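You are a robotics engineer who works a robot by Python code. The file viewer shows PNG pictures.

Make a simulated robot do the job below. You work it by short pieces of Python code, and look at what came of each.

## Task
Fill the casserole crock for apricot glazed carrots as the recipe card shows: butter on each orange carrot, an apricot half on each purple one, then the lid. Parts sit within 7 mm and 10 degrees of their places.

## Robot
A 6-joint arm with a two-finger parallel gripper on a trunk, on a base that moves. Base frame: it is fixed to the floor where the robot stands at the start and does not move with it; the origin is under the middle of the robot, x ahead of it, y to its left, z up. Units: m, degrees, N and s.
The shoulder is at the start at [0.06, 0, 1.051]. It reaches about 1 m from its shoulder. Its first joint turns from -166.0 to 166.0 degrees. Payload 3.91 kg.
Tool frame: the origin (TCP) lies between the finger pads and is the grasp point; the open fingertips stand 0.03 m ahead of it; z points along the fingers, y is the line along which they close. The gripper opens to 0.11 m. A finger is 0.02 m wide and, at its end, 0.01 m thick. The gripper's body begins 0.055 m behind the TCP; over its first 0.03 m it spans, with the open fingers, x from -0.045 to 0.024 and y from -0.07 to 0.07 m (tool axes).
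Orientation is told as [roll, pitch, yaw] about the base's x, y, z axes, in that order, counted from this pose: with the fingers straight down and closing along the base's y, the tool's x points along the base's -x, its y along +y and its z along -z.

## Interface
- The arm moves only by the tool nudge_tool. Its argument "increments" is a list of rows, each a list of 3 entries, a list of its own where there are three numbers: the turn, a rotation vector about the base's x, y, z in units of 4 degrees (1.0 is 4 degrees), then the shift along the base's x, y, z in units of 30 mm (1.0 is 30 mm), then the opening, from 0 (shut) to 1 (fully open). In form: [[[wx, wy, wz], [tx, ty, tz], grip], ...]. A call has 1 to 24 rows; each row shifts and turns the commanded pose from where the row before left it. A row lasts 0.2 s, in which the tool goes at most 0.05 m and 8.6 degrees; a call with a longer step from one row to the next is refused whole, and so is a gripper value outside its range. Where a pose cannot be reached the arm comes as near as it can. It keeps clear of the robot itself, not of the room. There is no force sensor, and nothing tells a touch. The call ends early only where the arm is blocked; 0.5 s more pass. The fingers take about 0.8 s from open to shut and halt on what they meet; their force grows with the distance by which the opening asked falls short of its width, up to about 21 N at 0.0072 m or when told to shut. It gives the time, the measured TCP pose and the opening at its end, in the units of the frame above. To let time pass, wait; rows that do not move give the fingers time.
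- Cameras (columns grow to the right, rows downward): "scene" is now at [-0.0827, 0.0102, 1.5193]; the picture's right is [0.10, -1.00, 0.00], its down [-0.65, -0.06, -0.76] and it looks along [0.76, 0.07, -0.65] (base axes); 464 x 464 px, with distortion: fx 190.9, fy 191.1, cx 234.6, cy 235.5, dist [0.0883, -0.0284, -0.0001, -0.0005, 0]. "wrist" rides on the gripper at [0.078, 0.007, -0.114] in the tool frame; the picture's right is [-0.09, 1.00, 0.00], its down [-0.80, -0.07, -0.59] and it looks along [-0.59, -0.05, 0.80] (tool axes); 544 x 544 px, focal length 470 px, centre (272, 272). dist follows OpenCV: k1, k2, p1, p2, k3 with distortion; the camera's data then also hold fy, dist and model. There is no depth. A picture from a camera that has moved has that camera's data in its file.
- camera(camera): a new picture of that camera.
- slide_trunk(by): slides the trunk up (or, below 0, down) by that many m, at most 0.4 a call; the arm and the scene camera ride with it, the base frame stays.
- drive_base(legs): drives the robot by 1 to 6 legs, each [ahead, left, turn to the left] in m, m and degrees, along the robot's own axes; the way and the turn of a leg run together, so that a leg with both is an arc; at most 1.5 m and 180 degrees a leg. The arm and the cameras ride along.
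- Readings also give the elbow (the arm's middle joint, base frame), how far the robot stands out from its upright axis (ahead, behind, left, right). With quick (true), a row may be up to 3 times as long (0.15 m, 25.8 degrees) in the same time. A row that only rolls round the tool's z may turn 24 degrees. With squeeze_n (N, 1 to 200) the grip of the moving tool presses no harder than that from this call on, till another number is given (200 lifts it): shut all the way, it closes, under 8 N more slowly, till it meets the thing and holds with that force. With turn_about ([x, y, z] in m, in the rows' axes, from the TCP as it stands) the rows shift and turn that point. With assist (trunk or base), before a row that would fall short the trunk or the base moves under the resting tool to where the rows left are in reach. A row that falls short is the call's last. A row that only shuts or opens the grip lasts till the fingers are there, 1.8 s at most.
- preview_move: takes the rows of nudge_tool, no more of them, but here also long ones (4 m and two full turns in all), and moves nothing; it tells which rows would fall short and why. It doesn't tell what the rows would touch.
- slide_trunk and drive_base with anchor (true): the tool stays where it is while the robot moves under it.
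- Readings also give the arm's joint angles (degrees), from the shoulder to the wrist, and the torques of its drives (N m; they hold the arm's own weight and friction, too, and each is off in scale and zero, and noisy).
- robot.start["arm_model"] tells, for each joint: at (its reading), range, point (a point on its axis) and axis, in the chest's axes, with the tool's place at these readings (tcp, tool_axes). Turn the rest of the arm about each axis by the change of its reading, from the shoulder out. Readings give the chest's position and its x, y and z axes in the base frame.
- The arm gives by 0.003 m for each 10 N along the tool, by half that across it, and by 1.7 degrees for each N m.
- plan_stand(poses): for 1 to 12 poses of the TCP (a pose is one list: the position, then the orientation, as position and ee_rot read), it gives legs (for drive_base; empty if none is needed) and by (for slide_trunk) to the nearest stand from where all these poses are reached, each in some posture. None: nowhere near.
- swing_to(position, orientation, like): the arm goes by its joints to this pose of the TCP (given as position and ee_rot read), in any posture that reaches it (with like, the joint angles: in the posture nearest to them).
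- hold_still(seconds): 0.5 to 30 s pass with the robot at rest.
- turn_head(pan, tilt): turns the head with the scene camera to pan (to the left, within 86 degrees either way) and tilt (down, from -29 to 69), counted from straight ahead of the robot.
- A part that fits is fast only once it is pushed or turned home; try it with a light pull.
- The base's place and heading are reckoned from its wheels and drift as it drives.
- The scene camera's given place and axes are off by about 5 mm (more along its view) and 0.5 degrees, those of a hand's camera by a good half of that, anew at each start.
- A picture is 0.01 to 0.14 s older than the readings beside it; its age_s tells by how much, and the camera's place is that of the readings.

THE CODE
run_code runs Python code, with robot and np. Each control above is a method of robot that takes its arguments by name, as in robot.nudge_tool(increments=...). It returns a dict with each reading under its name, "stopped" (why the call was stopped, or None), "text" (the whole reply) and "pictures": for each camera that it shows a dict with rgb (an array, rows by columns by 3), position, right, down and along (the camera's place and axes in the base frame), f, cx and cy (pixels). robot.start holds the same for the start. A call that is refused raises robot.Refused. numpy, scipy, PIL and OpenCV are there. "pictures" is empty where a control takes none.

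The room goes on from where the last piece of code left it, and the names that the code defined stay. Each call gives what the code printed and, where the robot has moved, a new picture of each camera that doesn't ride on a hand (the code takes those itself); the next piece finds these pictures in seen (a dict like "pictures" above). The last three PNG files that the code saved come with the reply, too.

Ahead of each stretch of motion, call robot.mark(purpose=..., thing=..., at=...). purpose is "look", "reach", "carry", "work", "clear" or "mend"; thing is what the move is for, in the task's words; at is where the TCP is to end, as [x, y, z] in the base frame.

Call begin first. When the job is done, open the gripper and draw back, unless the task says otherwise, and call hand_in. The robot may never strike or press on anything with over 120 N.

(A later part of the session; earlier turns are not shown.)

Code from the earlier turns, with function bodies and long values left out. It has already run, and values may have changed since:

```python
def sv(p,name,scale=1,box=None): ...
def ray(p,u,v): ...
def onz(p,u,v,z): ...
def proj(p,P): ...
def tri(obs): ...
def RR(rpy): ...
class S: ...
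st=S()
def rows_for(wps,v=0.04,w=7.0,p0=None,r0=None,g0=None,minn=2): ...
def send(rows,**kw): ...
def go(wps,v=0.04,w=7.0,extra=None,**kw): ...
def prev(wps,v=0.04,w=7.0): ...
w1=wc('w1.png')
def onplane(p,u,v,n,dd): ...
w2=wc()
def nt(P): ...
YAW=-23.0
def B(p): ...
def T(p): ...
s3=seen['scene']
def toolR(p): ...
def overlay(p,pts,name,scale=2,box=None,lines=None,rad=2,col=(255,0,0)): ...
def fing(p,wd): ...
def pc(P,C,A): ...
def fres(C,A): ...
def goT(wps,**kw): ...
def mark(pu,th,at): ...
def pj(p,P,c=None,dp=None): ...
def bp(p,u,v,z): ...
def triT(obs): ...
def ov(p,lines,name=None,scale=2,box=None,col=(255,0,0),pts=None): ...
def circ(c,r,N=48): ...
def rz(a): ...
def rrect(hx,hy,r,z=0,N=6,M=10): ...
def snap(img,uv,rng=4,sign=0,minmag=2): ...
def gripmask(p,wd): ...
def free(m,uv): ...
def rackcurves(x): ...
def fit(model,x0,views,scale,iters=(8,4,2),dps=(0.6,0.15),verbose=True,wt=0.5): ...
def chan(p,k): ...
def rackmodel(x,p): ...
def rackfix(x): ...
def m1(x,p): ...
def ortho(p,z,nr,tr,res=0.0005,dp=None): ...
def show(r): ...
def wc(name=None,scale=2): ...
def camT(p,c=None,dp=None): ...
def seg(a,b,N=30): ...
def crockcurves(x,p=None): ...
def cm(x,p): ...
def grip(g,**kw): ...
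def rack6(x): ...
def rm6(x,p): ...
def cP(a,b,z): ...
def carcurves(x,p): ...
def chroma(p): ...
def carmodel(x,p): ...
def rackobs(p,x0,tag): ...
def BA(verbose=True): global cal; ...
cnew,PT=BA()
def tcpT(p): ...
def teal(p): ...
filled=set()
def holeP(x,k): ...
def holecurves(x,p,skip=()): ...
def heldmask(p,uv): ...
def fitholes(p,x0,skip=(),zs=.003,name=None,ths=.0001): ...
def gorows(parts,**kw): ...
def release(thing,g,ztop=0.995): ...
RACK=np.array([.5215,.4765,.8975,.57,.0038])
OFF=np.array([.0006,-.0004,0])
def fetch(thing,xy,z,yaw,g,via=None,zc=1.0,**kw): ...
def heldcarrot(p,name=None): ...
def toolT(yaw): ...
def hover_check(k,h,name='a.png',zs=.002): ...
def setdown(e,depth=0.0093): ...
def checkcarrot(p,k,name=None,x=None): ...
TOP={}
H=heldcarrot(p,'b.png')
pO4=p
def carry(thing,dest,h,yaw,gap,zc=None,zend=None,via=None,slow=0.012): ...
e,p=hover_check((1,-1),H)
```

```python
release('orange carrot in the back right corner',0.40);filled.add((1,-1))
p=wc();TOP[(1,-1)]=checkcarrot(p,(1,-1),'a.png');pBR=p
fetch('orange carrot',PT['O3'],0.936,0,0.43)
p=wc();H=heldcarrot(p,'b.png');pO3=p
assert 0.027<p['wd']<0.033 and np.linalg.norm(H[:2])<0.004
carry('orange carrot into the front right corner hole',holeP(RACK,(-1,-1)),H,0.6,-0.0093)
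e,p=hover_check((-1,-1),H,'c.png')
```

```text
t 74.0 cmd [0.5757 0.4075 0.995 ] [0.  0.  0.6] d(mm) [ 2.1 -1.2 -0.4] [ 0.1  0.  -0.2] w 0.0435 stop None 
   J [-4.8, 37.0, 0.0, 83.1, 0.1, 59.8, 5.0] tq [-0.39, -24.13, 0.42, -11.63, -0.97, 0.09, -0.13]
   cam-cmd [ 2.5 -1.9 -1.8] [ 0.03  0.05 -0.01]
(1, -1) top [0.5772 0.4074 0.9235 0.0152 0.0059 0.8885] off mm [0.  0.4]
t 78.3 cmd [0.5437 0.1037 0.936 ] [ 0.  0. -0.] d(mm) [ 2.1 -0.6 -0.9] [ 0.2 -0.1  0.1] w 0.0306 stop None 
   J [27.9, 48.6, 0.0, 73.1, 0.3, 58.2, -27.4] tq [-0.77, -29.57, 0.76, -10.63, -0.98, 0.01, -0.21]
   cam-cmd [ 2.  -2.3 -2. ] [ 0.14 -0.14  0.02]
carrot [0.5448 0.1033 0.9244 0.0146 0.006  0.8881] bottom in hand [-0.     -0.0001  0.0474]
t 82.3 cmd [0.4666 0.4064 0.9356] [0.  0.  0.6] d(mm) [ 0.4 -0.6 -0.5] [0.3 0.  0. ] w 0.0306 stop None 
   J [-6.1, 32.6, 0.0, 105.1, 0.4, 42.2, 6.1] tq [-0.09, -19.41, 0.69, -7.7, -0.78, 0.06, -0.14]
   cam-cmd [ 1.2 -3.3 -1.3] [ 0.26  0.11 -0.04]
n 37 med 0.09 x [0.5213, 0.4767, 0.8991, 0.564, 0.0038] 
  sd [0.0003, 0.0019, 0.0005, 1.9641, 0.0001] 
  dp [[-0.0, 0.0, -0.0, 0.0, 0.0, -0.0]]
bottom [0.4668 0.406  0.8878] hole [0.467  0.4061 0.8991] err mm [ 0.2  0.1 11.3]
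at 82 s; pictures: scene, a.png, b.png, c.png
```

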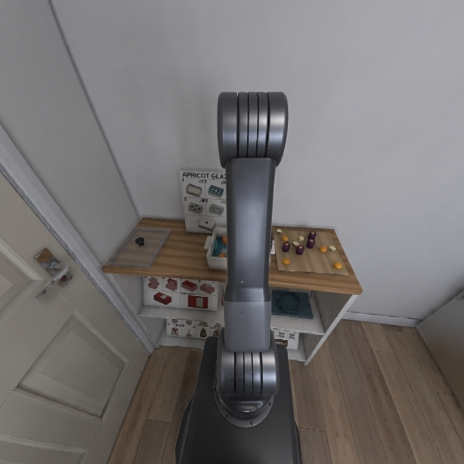

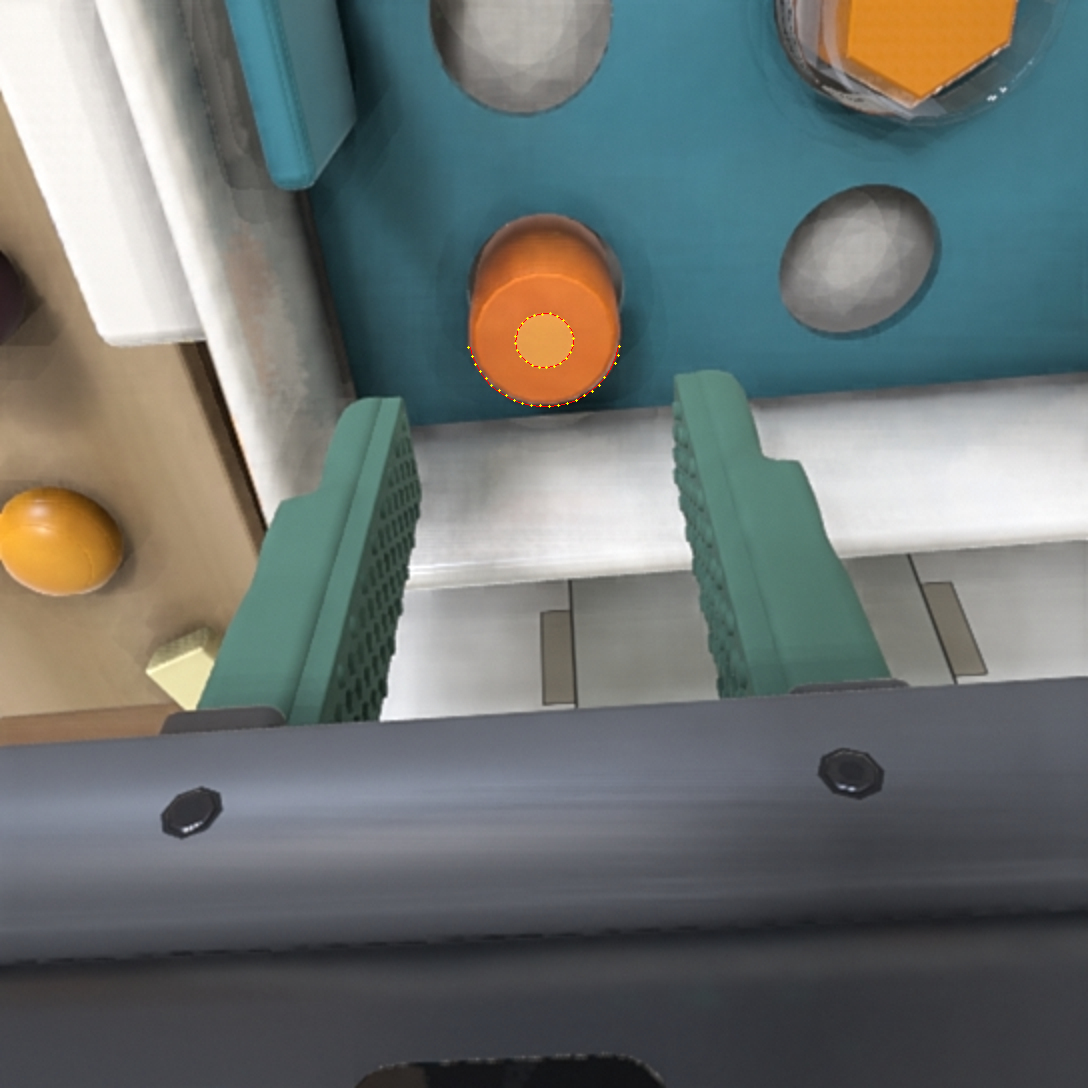

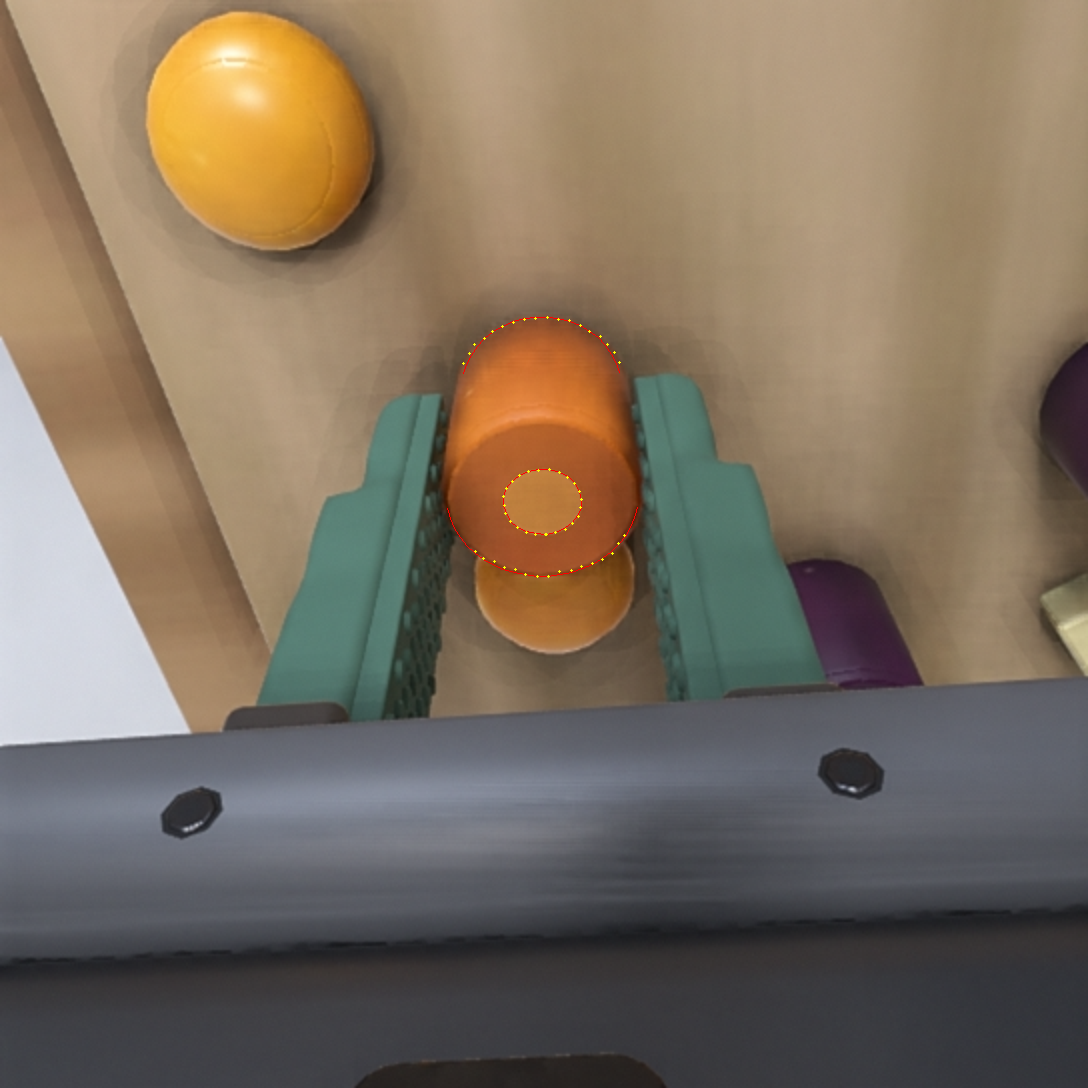

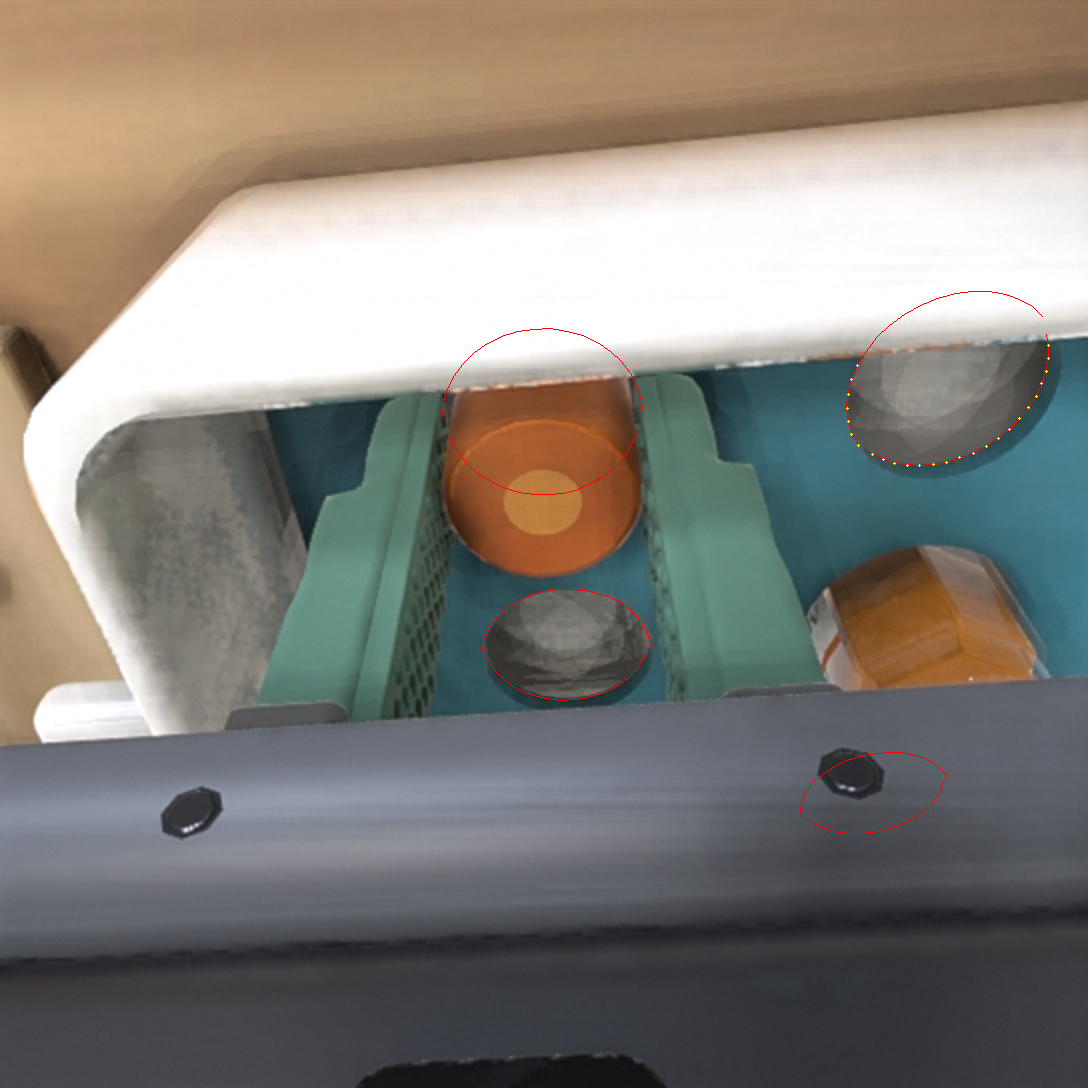

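```python
release('orange carrot in the front right corner',0.40);filled.add((-1,-1))
p=wc();TOP[(-1,-1)]=checkcarrot(p,(-1,-1),'a.png');pFR=p
fetch('purple carrot',PT['P1'],0.936,0,0.43)
p=wc();H=heldcarrot(p,'b.png');pP1=p
```

```text
t 84.0 cmd [0.4666 0.4064 0.995 ] [0.  0.  0.6] d(mm) [ 1.7 -1.1 -0.1] [0.2 0.  0. ] w 0.0445 stop None 
   J [-6.1, 25.7, 0.0, 102.0, 0.3, 52.3, 6.2] tq [-0.32, -16.96, 0.51, -10.34, -0.89, 0.06, -0.12]
   cam-cmd [ 0.6 -3.3 -0.7] [ 0.2   0.04 -0.07]
(-1, -1) top [0.4654 0.4061 0.9235 0.015  0.006  0.8885] off mm [-1.8  0.1]
t 86.9 cmd [0.5657 0.2685 0.936 ] [ 0.  0. -0.] d(mm) [ 0.7 -0.6 -2.1] [0.3 0.3 0.1] w 0.0303 stop None 
   J [10.8, 43.6, 0.0, 83.2, 0.4, 53.3, -10.3] tq [-0.27, -27.03, 0.41, -10.62, -0.95, 0.11, -0.18]
   cam-cmd [ 2.4 -2.9 -2.4] [ 0.31  0.05 -0.  ]
carrot [0.5662 0.2683 0.9244 0.0144 0.0062 0.8881] bottom in hand [-0.0001 -0.0001  0.0469]
at 87 s; pictures: scene, a.png, b.png
```

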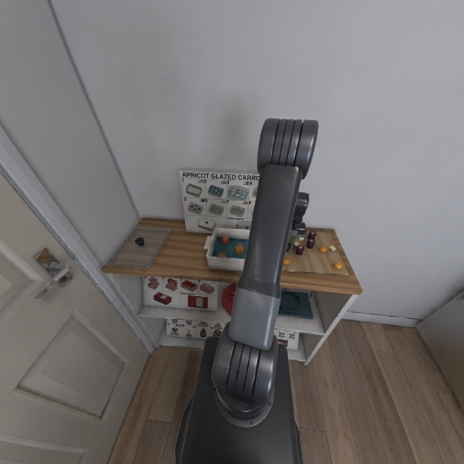

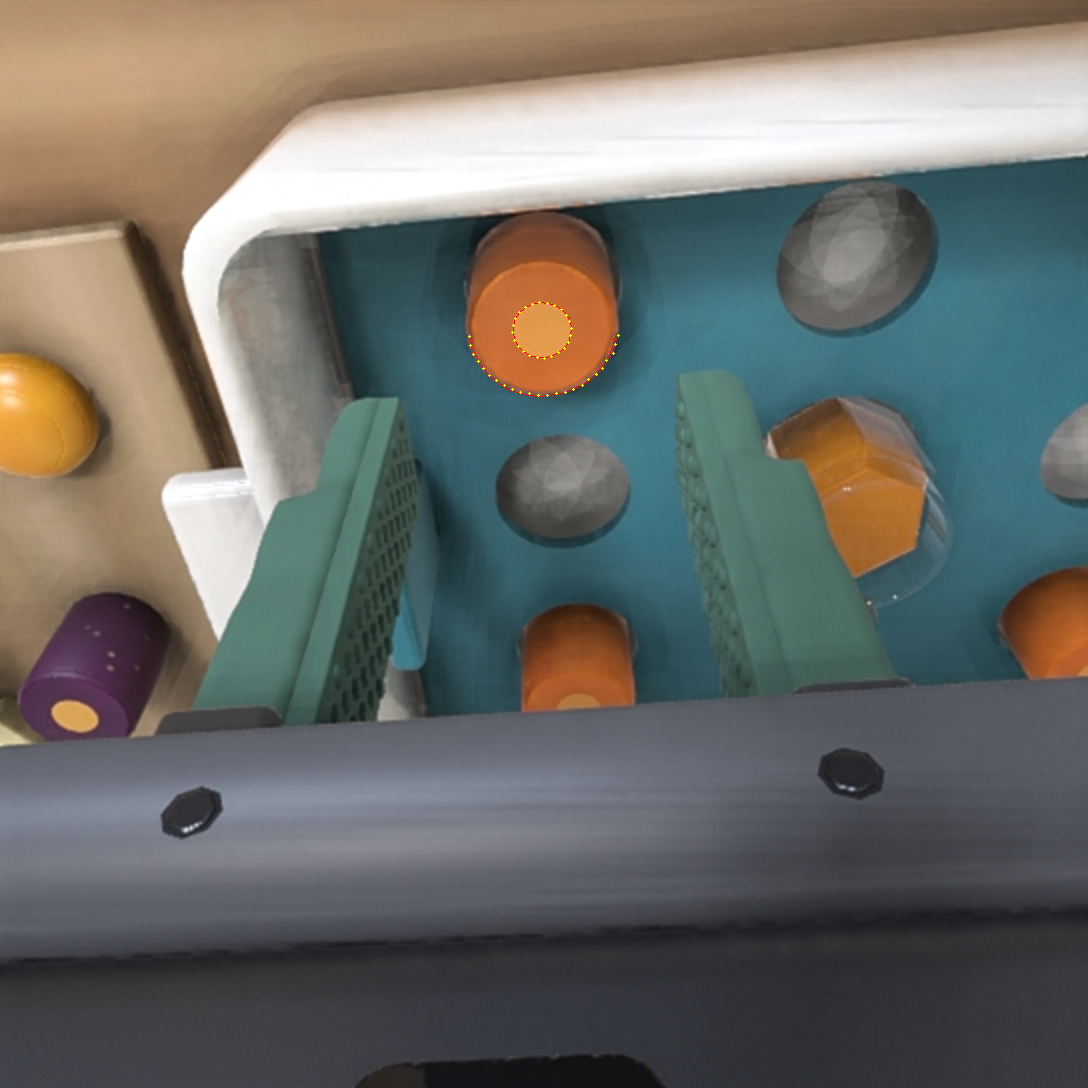

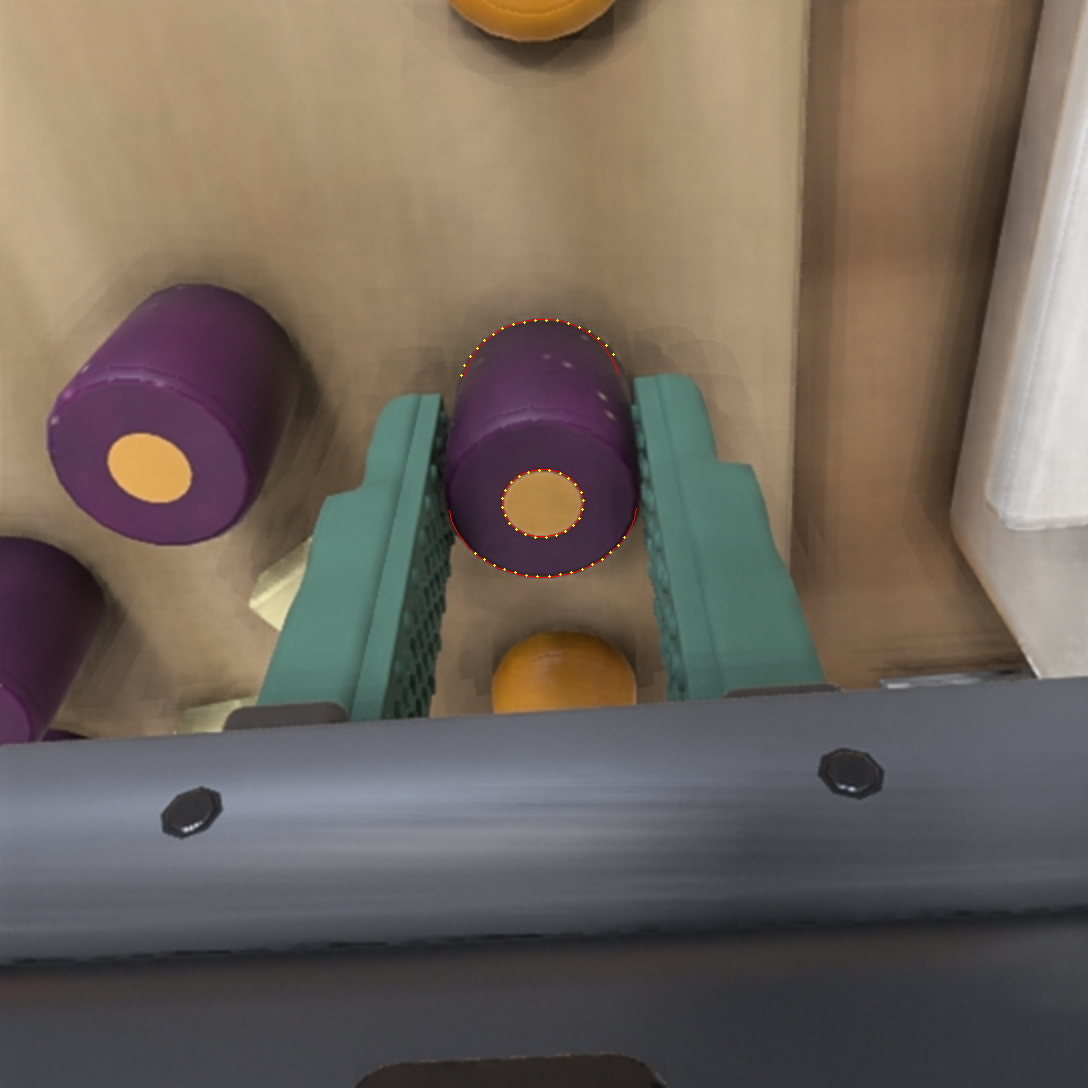

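```python
def heldmask(p,uv):
    return ~((uv[:,0]>215)&(uv[:,0]<330)&(uv[:,1]>152)&(uv[:,1]<293))
H[2]=0.047
carry('purple carrot into the front middle hole',holeP(RACK,(-1,0)),H,0.6,-0.0093)
e,p=hover_check((-1,0),H,'a.png',zs=.0008)
assert np.linalg.norm(e[:2])<0.0025 and e[2]>0.007
release('purple carrot in the front middle hole',0.40);filled.add((-1,0))
p=wc();TOP[(-1,0)]=checkcarrot(p,(-1,0),'b.png');pFM=p
fetch('purple carrot',PT['P4'],0.936,0,0.43)
p=wc();H=heldcarrot(p,'c.png');pP4=p
```

```text
t 89.9 cmd [0.4658 0.4765 0.9352] [0.  0.  0.6] d(mm) [ 1.9 -1.1 -1.1] [0.1 0.1 0. ] w 0.0303 stop None 
   J [-16.2, 33.0, 0.0, 104.5, 0.1, 42.6, 16.3] tq [0.13, -19.83, 0.53, -8.81, -0.73, 0.12, -0.19]
   cam-cmd [ 2.3 -1.3 -2. ] [ 0.04  0.08 -0.05]
n 46 med 0.06 x [0.5214, 0.4767, 0.8981, 0.5362, 0.0038] 
  sd [0.0001, 0.0001, 0.0002, 0.0735, 0.0001] 
  dp [[0.0, -0.0, -0.0, -0.0, 0.0, 0.0]]
bottom [0.4666 0.4759 0.8875] hole [0.4664 0.4762 0.8981] err mm [-0.2  0.3 10.6]
t 91.8 cmd [0.4658 0.4765 0.995 ] [0.  0.  0.6] d(mm) [ 0.6 -1.9 -1.7] [0.1 0.1 0. ] w 0.0443 stop None 
   J [-16.2, 26.1, 0.0, 101.6, 0.1, 52.3, 16.3] tq [-0.35, -17.48, 0.41, -10.54, -0.96, 0.16, -0.14]
   cam-cmd [ 1.5 -0.7 -1.7] [-0.05 -0.01 -0.08]
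(-1, 0) top [0.4666 0.4764 0.9235 0.0146 0.0062 0.8885] off mm [0.1 0.4]
t 96.5 cmd [0.6569 0.1401 0.936 ] [ 0.  0. -0.] d(mm) [-0.2 -1.2 -0.5] [0.3 0.1 0.1] w 0.0305 stop None 
   J [20.6, 57.5, 0.0, 54.7, 0.2, 67.8, -20.1] tq [-0.65, -34.18, 0.62, -12.15, -1.14, 0.09, -0.08]
   cam-cmd [ 0.4 -2.6 -1.3] [0.19 0.02 0.04]
carrot [0.6577 0.1399 0.9245 0.0144 0.0062 0.8879] bottom in hand [-0.0009  0.0002  0.0477]
at 97 s; pictures: scene, a.png, b.png, c.png
```

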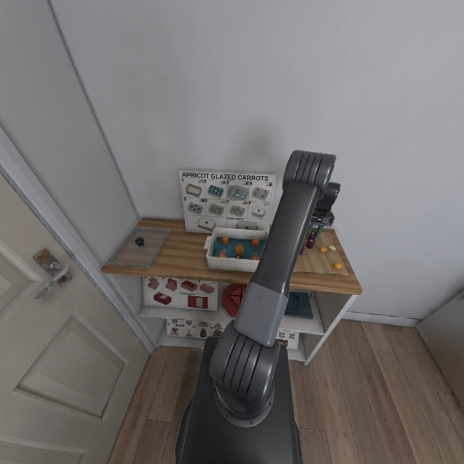

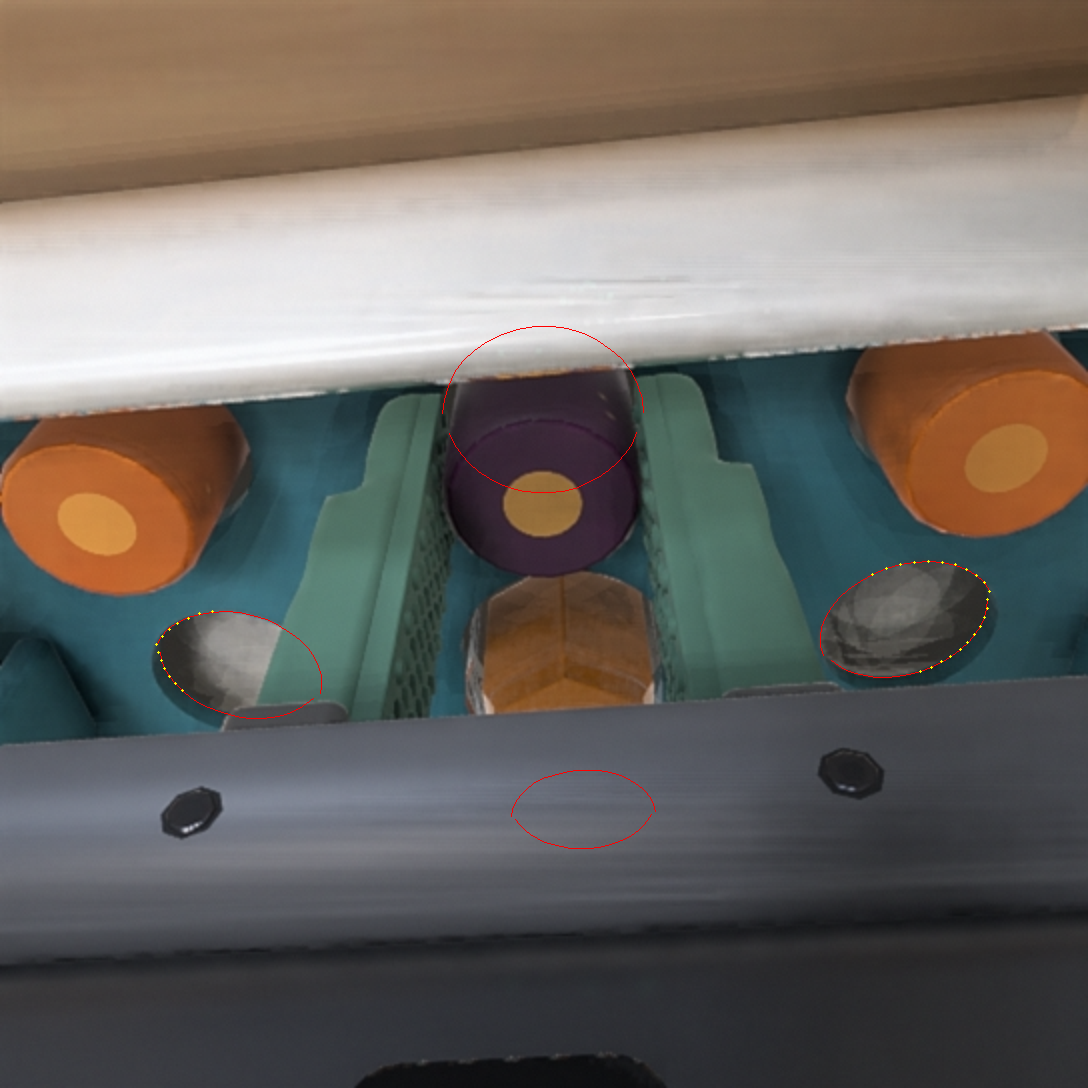

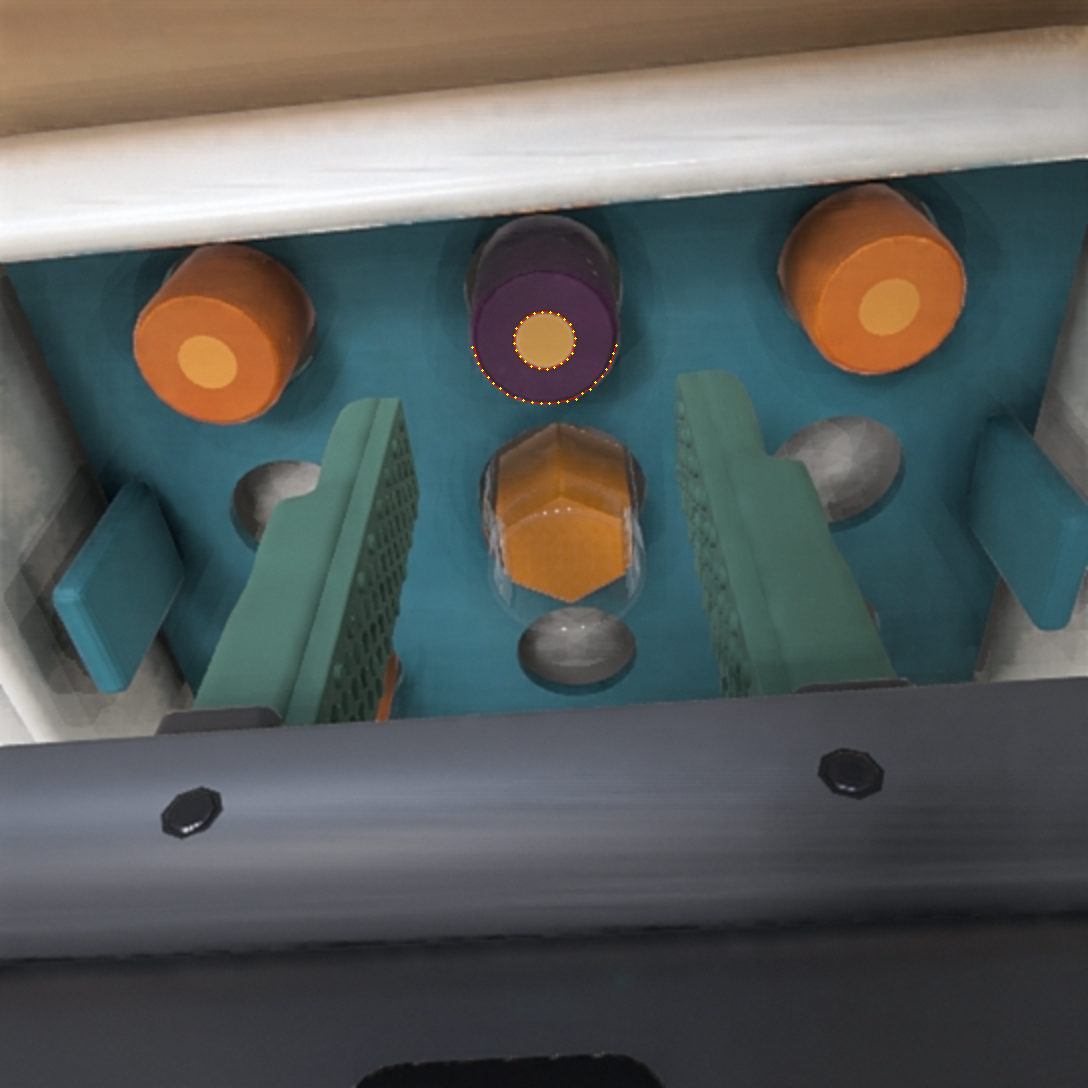

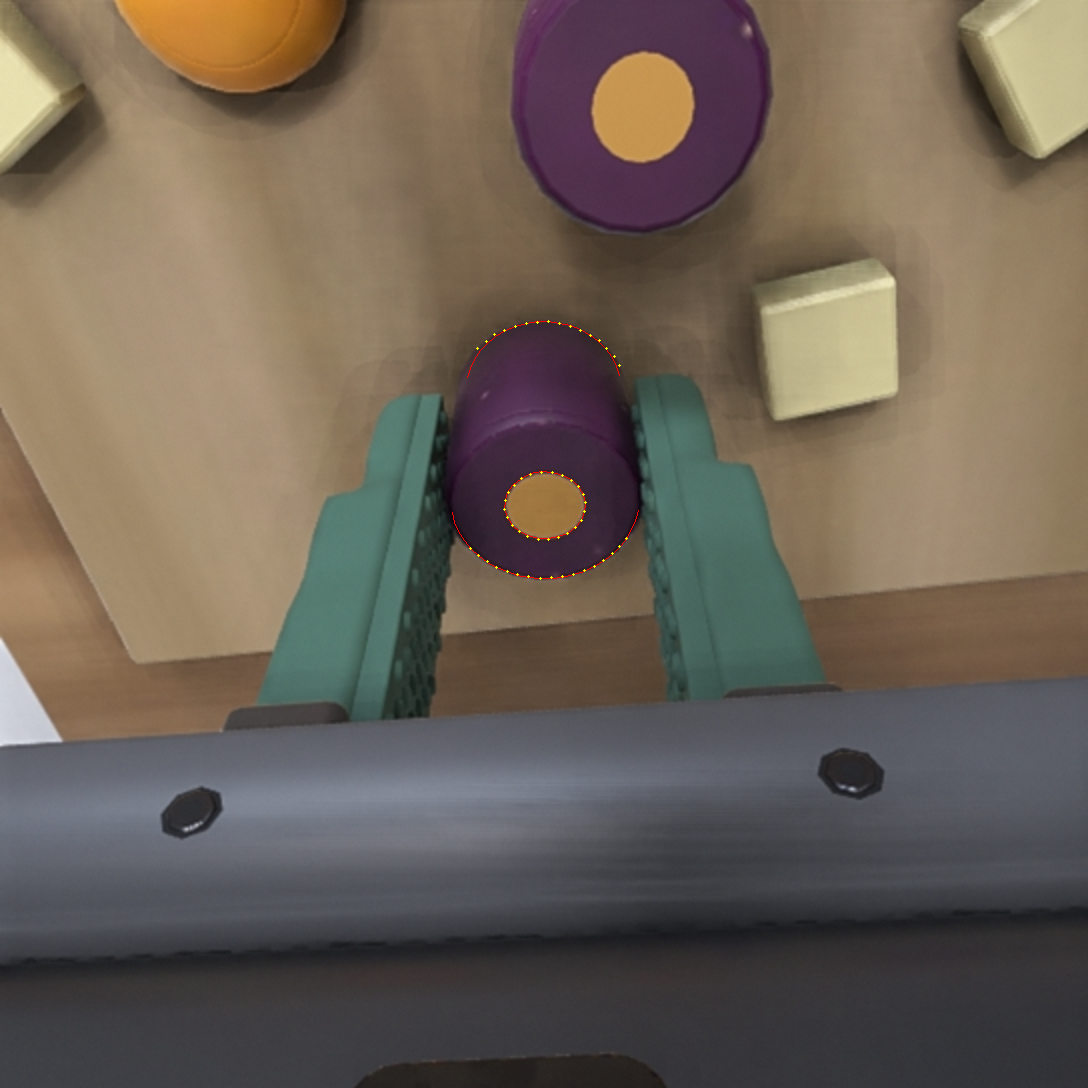

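```python
H[2]=0.0472
carry('purple carrot into the back middle hole',holeP(RACK,(1,0)),H,0.6,-0.0093,via=(0.585,0.27))
e,p=hover_check((1,0),H,'a.png',zs=.0008)
assert np.linalg.norm(e[:2])<0.0025 and e[2]>0.007
release('purple carrot in the back middle hole',0.40);filled.add((1,0))
p=wc();TOP[(1,0)]=checkcarrot(p,(1,0),'b.png');pBM=p
fetch('purple carrot',PT['P2'],0.936,-55,0.43)
p=wc();H=heldcarrot(p,'c.png');pP2=p
```

```text
t 100.7 cmd [0.575  0.4772 0.9354] [0.  0.  0.6] d(mm) [ 1.9 -0.1 -0.5] [0.5 0.2 0.1] w 0.0305 stop None 
   J [-12.5, 42.7, 0.0, 85.2, 0.6, 52.1, 12.3] tq [-0.21, -25.56, 0.46, -9.86, -0.86, 0.04, -0.18]
   cam-cmd [ 1.5 -1.9 -1. ] [0.33 0.1  0.01]
n 49 med 0.2 x [0.5215, 0.4763, 0.8982, 0.6051, 0.0038] 
  sd [0.0001, 0.0001, 0.0001, 0.0442, 0.0001] 
  dp [[-0.0, -0.0, -0.0, 0.0, 0.0, -0.0]]
bottom [0.5764 0.4777 0.8878] hole [0.5765 0.4769 0.8982] err mm [ 0.1 -0.8 10.4]
t 102.5 cmd [0.575  0.4772 0.995 ] [0.  0.  0.6] d(mm) [ 0.1 -0.2 -1.1] [-0.2  0.1  0. ] w 0.0444 stop None 
   J [-12.7, 37.2, 0.0, 82.7, 0.0, 60.2, 12.9] tq [0.13, -23.7, 0.29, -11.64, -0.98, 0.15, -0.16]
   cam-cmd [ 1.6 -1.5 -0.3] [-0.17  0.1  -0.06]
(1, 0) top [0.5757 0.4774 0.9235 0.0147 0.0062 0.8885] off mm [-0.8  0.4]
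t 106.3 cmd [0.554 0.21  0.936] [  0.   0. -55.] d(mm) [ 1.4 -1.4  0.7] [0.1 0.2 0.2] w 0.0304 stop None 
   J [17.3, 44.3, 0.0, 81.5, 0.3, 54.2, 38.1] tq [-0.39, -25.64, 0.41, -9.22, -0.7, 0.12, -0.16]
   cam-cmd [ 0.8 -2.7 -0.3] [ 0.19 -0.04  0.13]
carrot [0.554  0.2105 0.9243 0.0143 0.0061 0.8882] bottom in hand [0.0011 0.0001 0.0478]
at 106 s; pictures: scene, a.png, b.png, c.png
```

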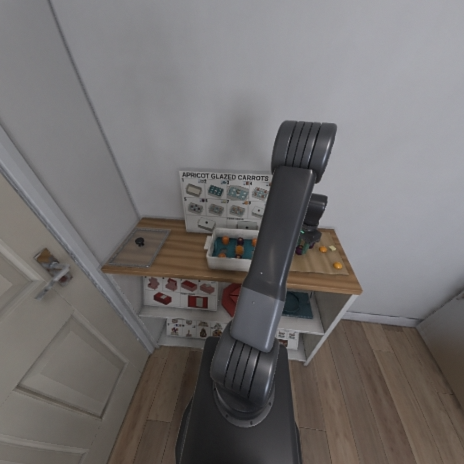

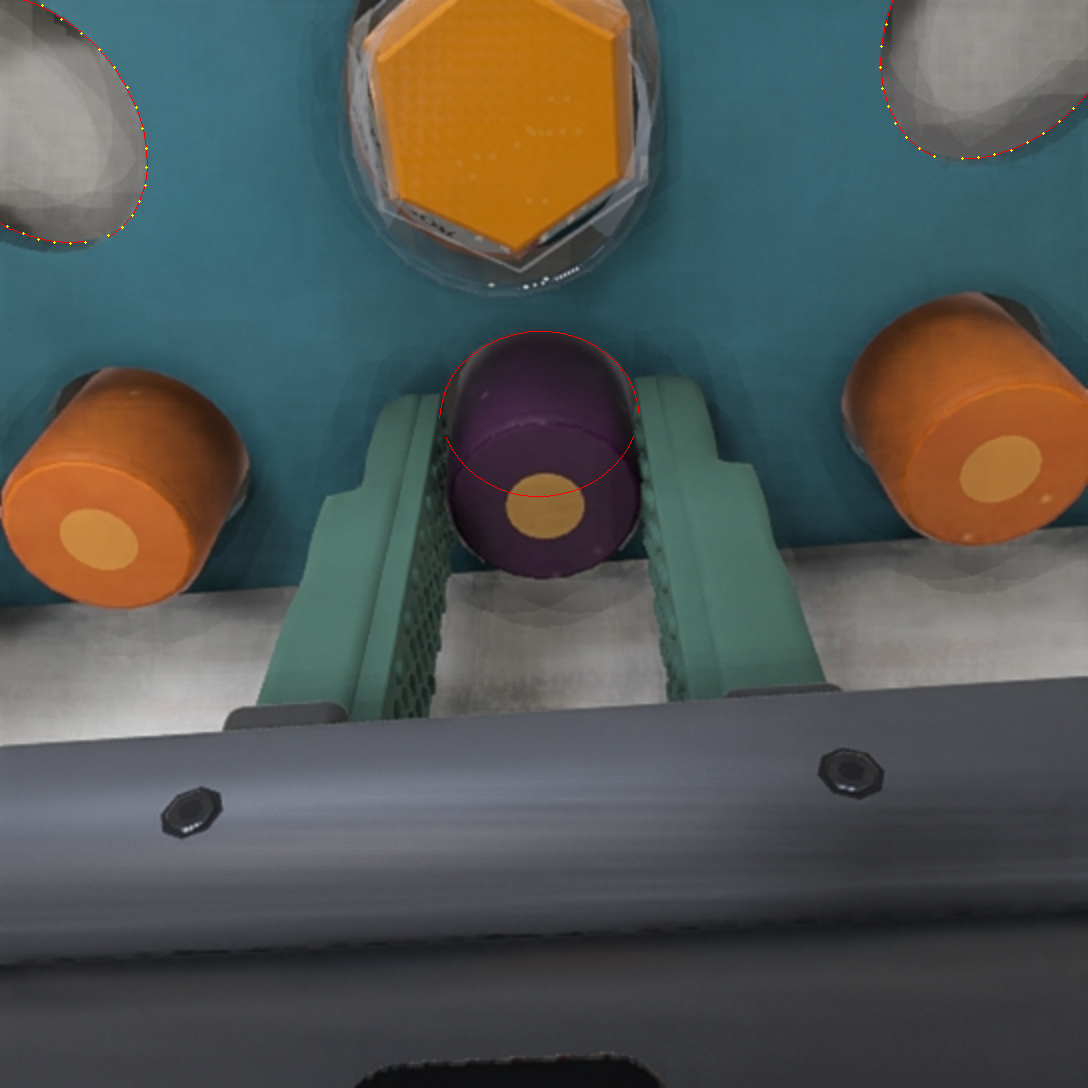

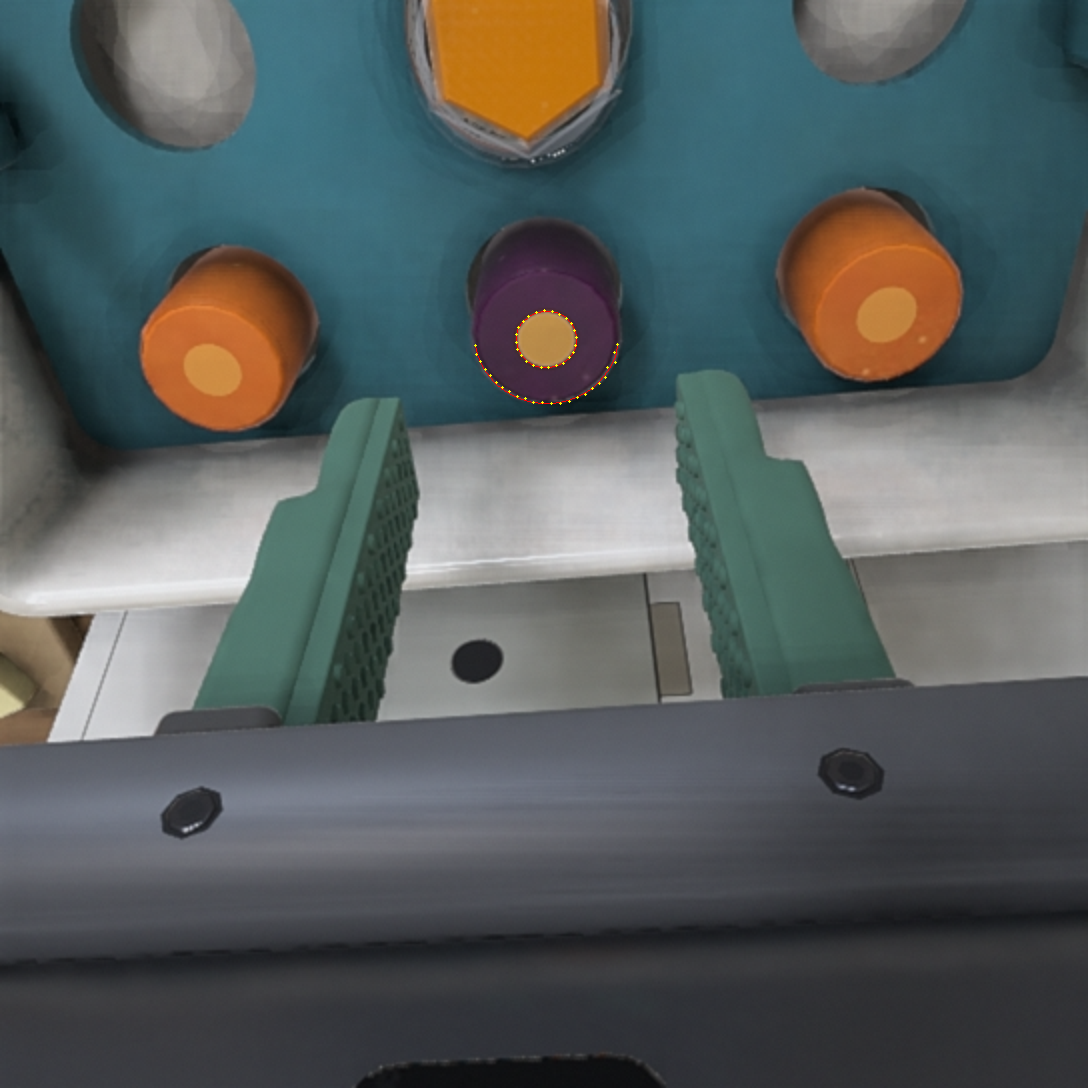

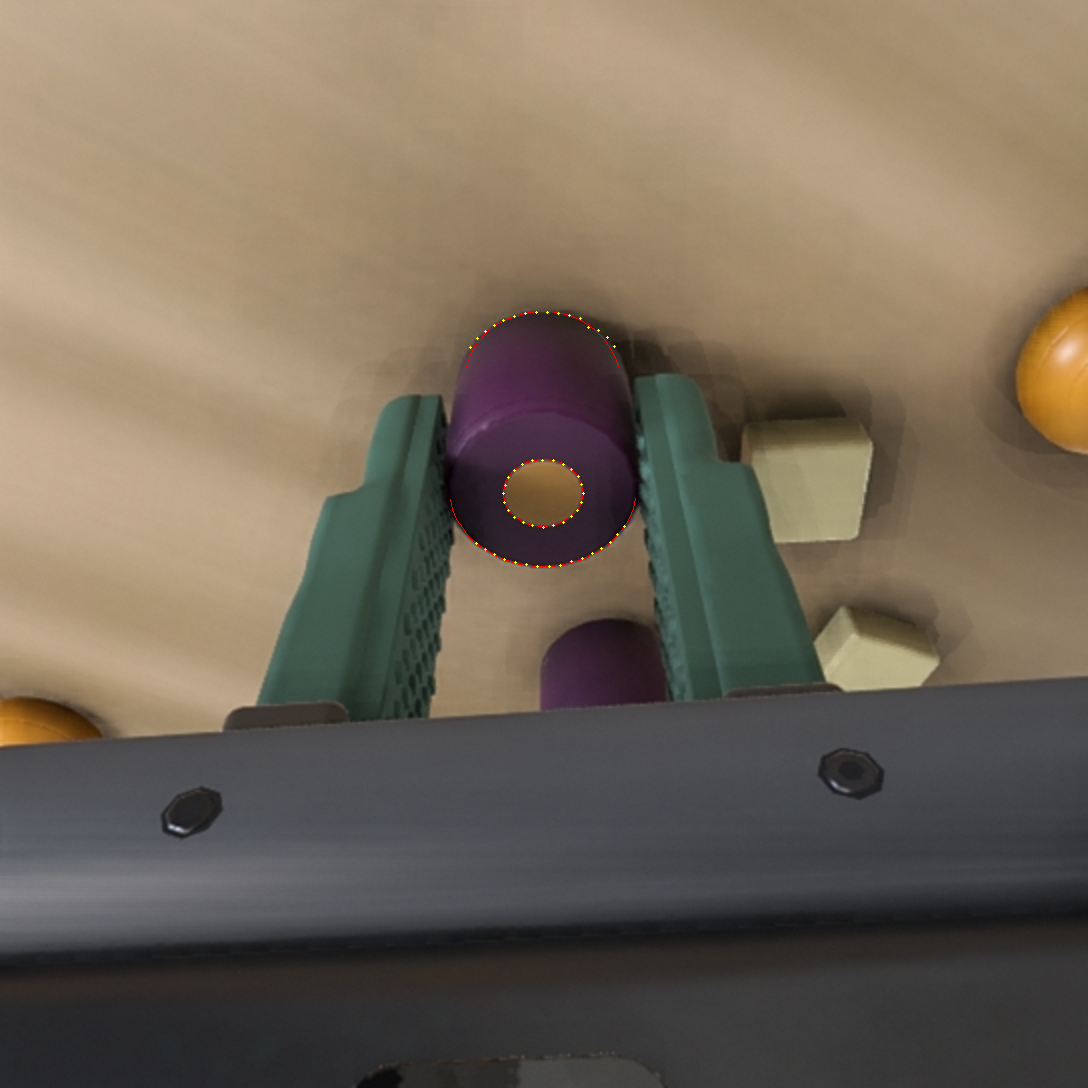

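```python
def crockshift(p,name=None,held=True,zs=.0008,tops=None):
    """shift of the crock's contents as seen in p, from carrot cores and free holes"""
    tops=list(TOP) if tops is None else tops
    def cur(x,p):
        xx=RACK.copy();xx[:3]+=x
        return [(c,teal(p)) for c in holecurves(xx,p)]+[(circ(TOP[k]+x,.006 if k[0]*k[1] else .0062,20),chroma(p)) for k in tops]
    def m(x,p): return [(c,im,0,heldmask(p,pj(p,c)) if held else None) for c,im in cur(x,p)]
    x,E=fit(m,[0,0,0],[p],[.005,.005,zs],iters=(7,4,2),dps=(.01,.06))
    if name: ov(p,[c for c,_ in cur(x,p)],name,pts=E[0])
    return x
def hover2(k,h,name='a.png'):
    p=wc();x=crockshift(p,name);o,Rt=tcpT(p);b=o+Rt@h;e=holeP(RACK,k)+x-b
    print('bottom',b.round(4),'err mm',(e*1000).round(1));return e,p
H[2]=0.0475
carry('purple carrot into the left side hole',holeP(RACK,(0,1)),H,-55,0.006,zend=0.9355,slow=0.02)
e,p=hover2((0,1),H)
```

```text
t 109.6 cmd [0.5207 0.5459 0.951 ] [  0.   0. -55.] d(mm) [ 2.   0.3 -1.6] [0.  0.2 0.2] w 0.0304 stop None 
   J [-22.3, 37.2, 0.0, 92.2, 0.3, 50.4, 77.7] tq [0.03, -23.16, 0.09, -9.59, -0.84, -0.02, -0.17]
   cam-cmd [ 2.2 -2.2  0.1] [0.06 0.05 0.24]
n 59 med 0.22 x [0.0002, -0.001, -0.0016] 
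  sd [0.0002, 0.0001, 0.0003] 
  dp [[-0.0, 0.0, 0.0, 0.03, 0.03, 0.11]]
bottom [0.5211 0.5467 0.9031] err mm [-0.  -1.2 -7.3]
at 110 s; pictures: scene, a.png
```

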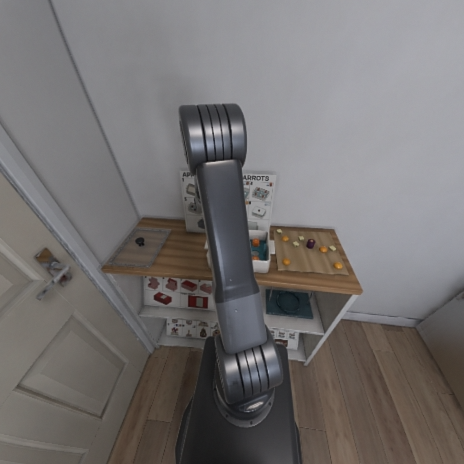

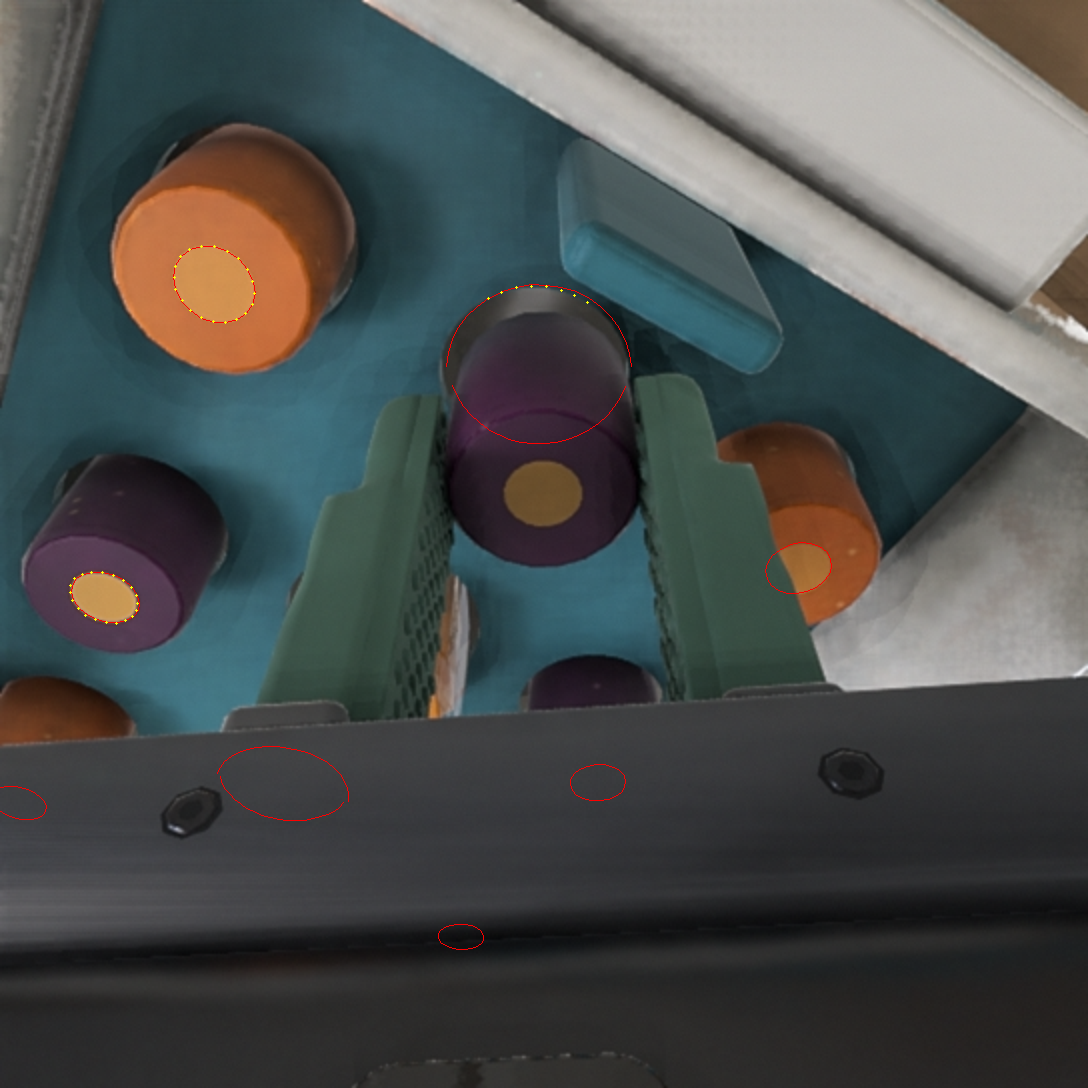

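```python
setdown(np.array([-.0002,-.0007,-.0062]))
release('purple carrot in the left side hole',0.39);filled.add((0,1))
p=wc();TOP[(0,1)]=checkcarrot(p,(0,1),'b.png');pML=p
fetch('purple carrot',PT['P3'],0.936,-55,0.43)
p=wc();H=heldcarrot(p,'c.png');pP3=p
```

```text
t 110.6 cmd [0.5205 0.5452 0.9355] [  0.   0. -55.] d(mm) [ 2.8 -1.2 -0.3] [0.  0.2 0.2] w 0.0304 stop None 
   J [-22.2, 38.7, 0.0, 92.9, 0.3, 48.2, 77.6] tq [-0.38, -23.09, 0.71, -10.35, -1.0, 0.05, -0.12]
t 112.4 cmd [0.5205 0.5452 0.995 ] [  0.   0. -55.] d(mm) [ 0.5 -1.5  0.6] [0.  0.2 0.2] w 0.0423 stop None 
   J [-22.2, 32.8, 0.0, 90.3, 0.2, 56.8, 77.7] tq [-0.64, -21.21, 0.43, -11.3, -0.97, 0.1, -0.13]
   cam-cmd [ 0.4 -2.3 -0.4] [ 0.15 -0.04  0.18]
(0, 1) top [0.5211 0.5452 0.9235 0.0145 0.0062 0.8885] off mm [ 0.3 -1.3]
t 117.4 cmd [0.6017 0.1561 0.936 ] [  0.   0. -55.] d(mm) [ 1.4 -0.7 -1.5] [0.  0.2 0.2] w 0.0306 stop None 
   J [20.9, 51.1, 0.0, 67.9, 0.2, 60.9, 34.5] tq [-0.62, -30.88, 0.42, -11.88, -1.06, 0.1, -0.13]
   cam-cmd [ 0.6 -1.8 -1.2] [ 0.08 -0.    0.32]
carrot [0.6014 0.1571 0.9244 0.0144 0.0061 0.888 ] bottom in hand [0.0015 0.     0.0474]
at 117 s; pictures: scene, b.png, c.png
```

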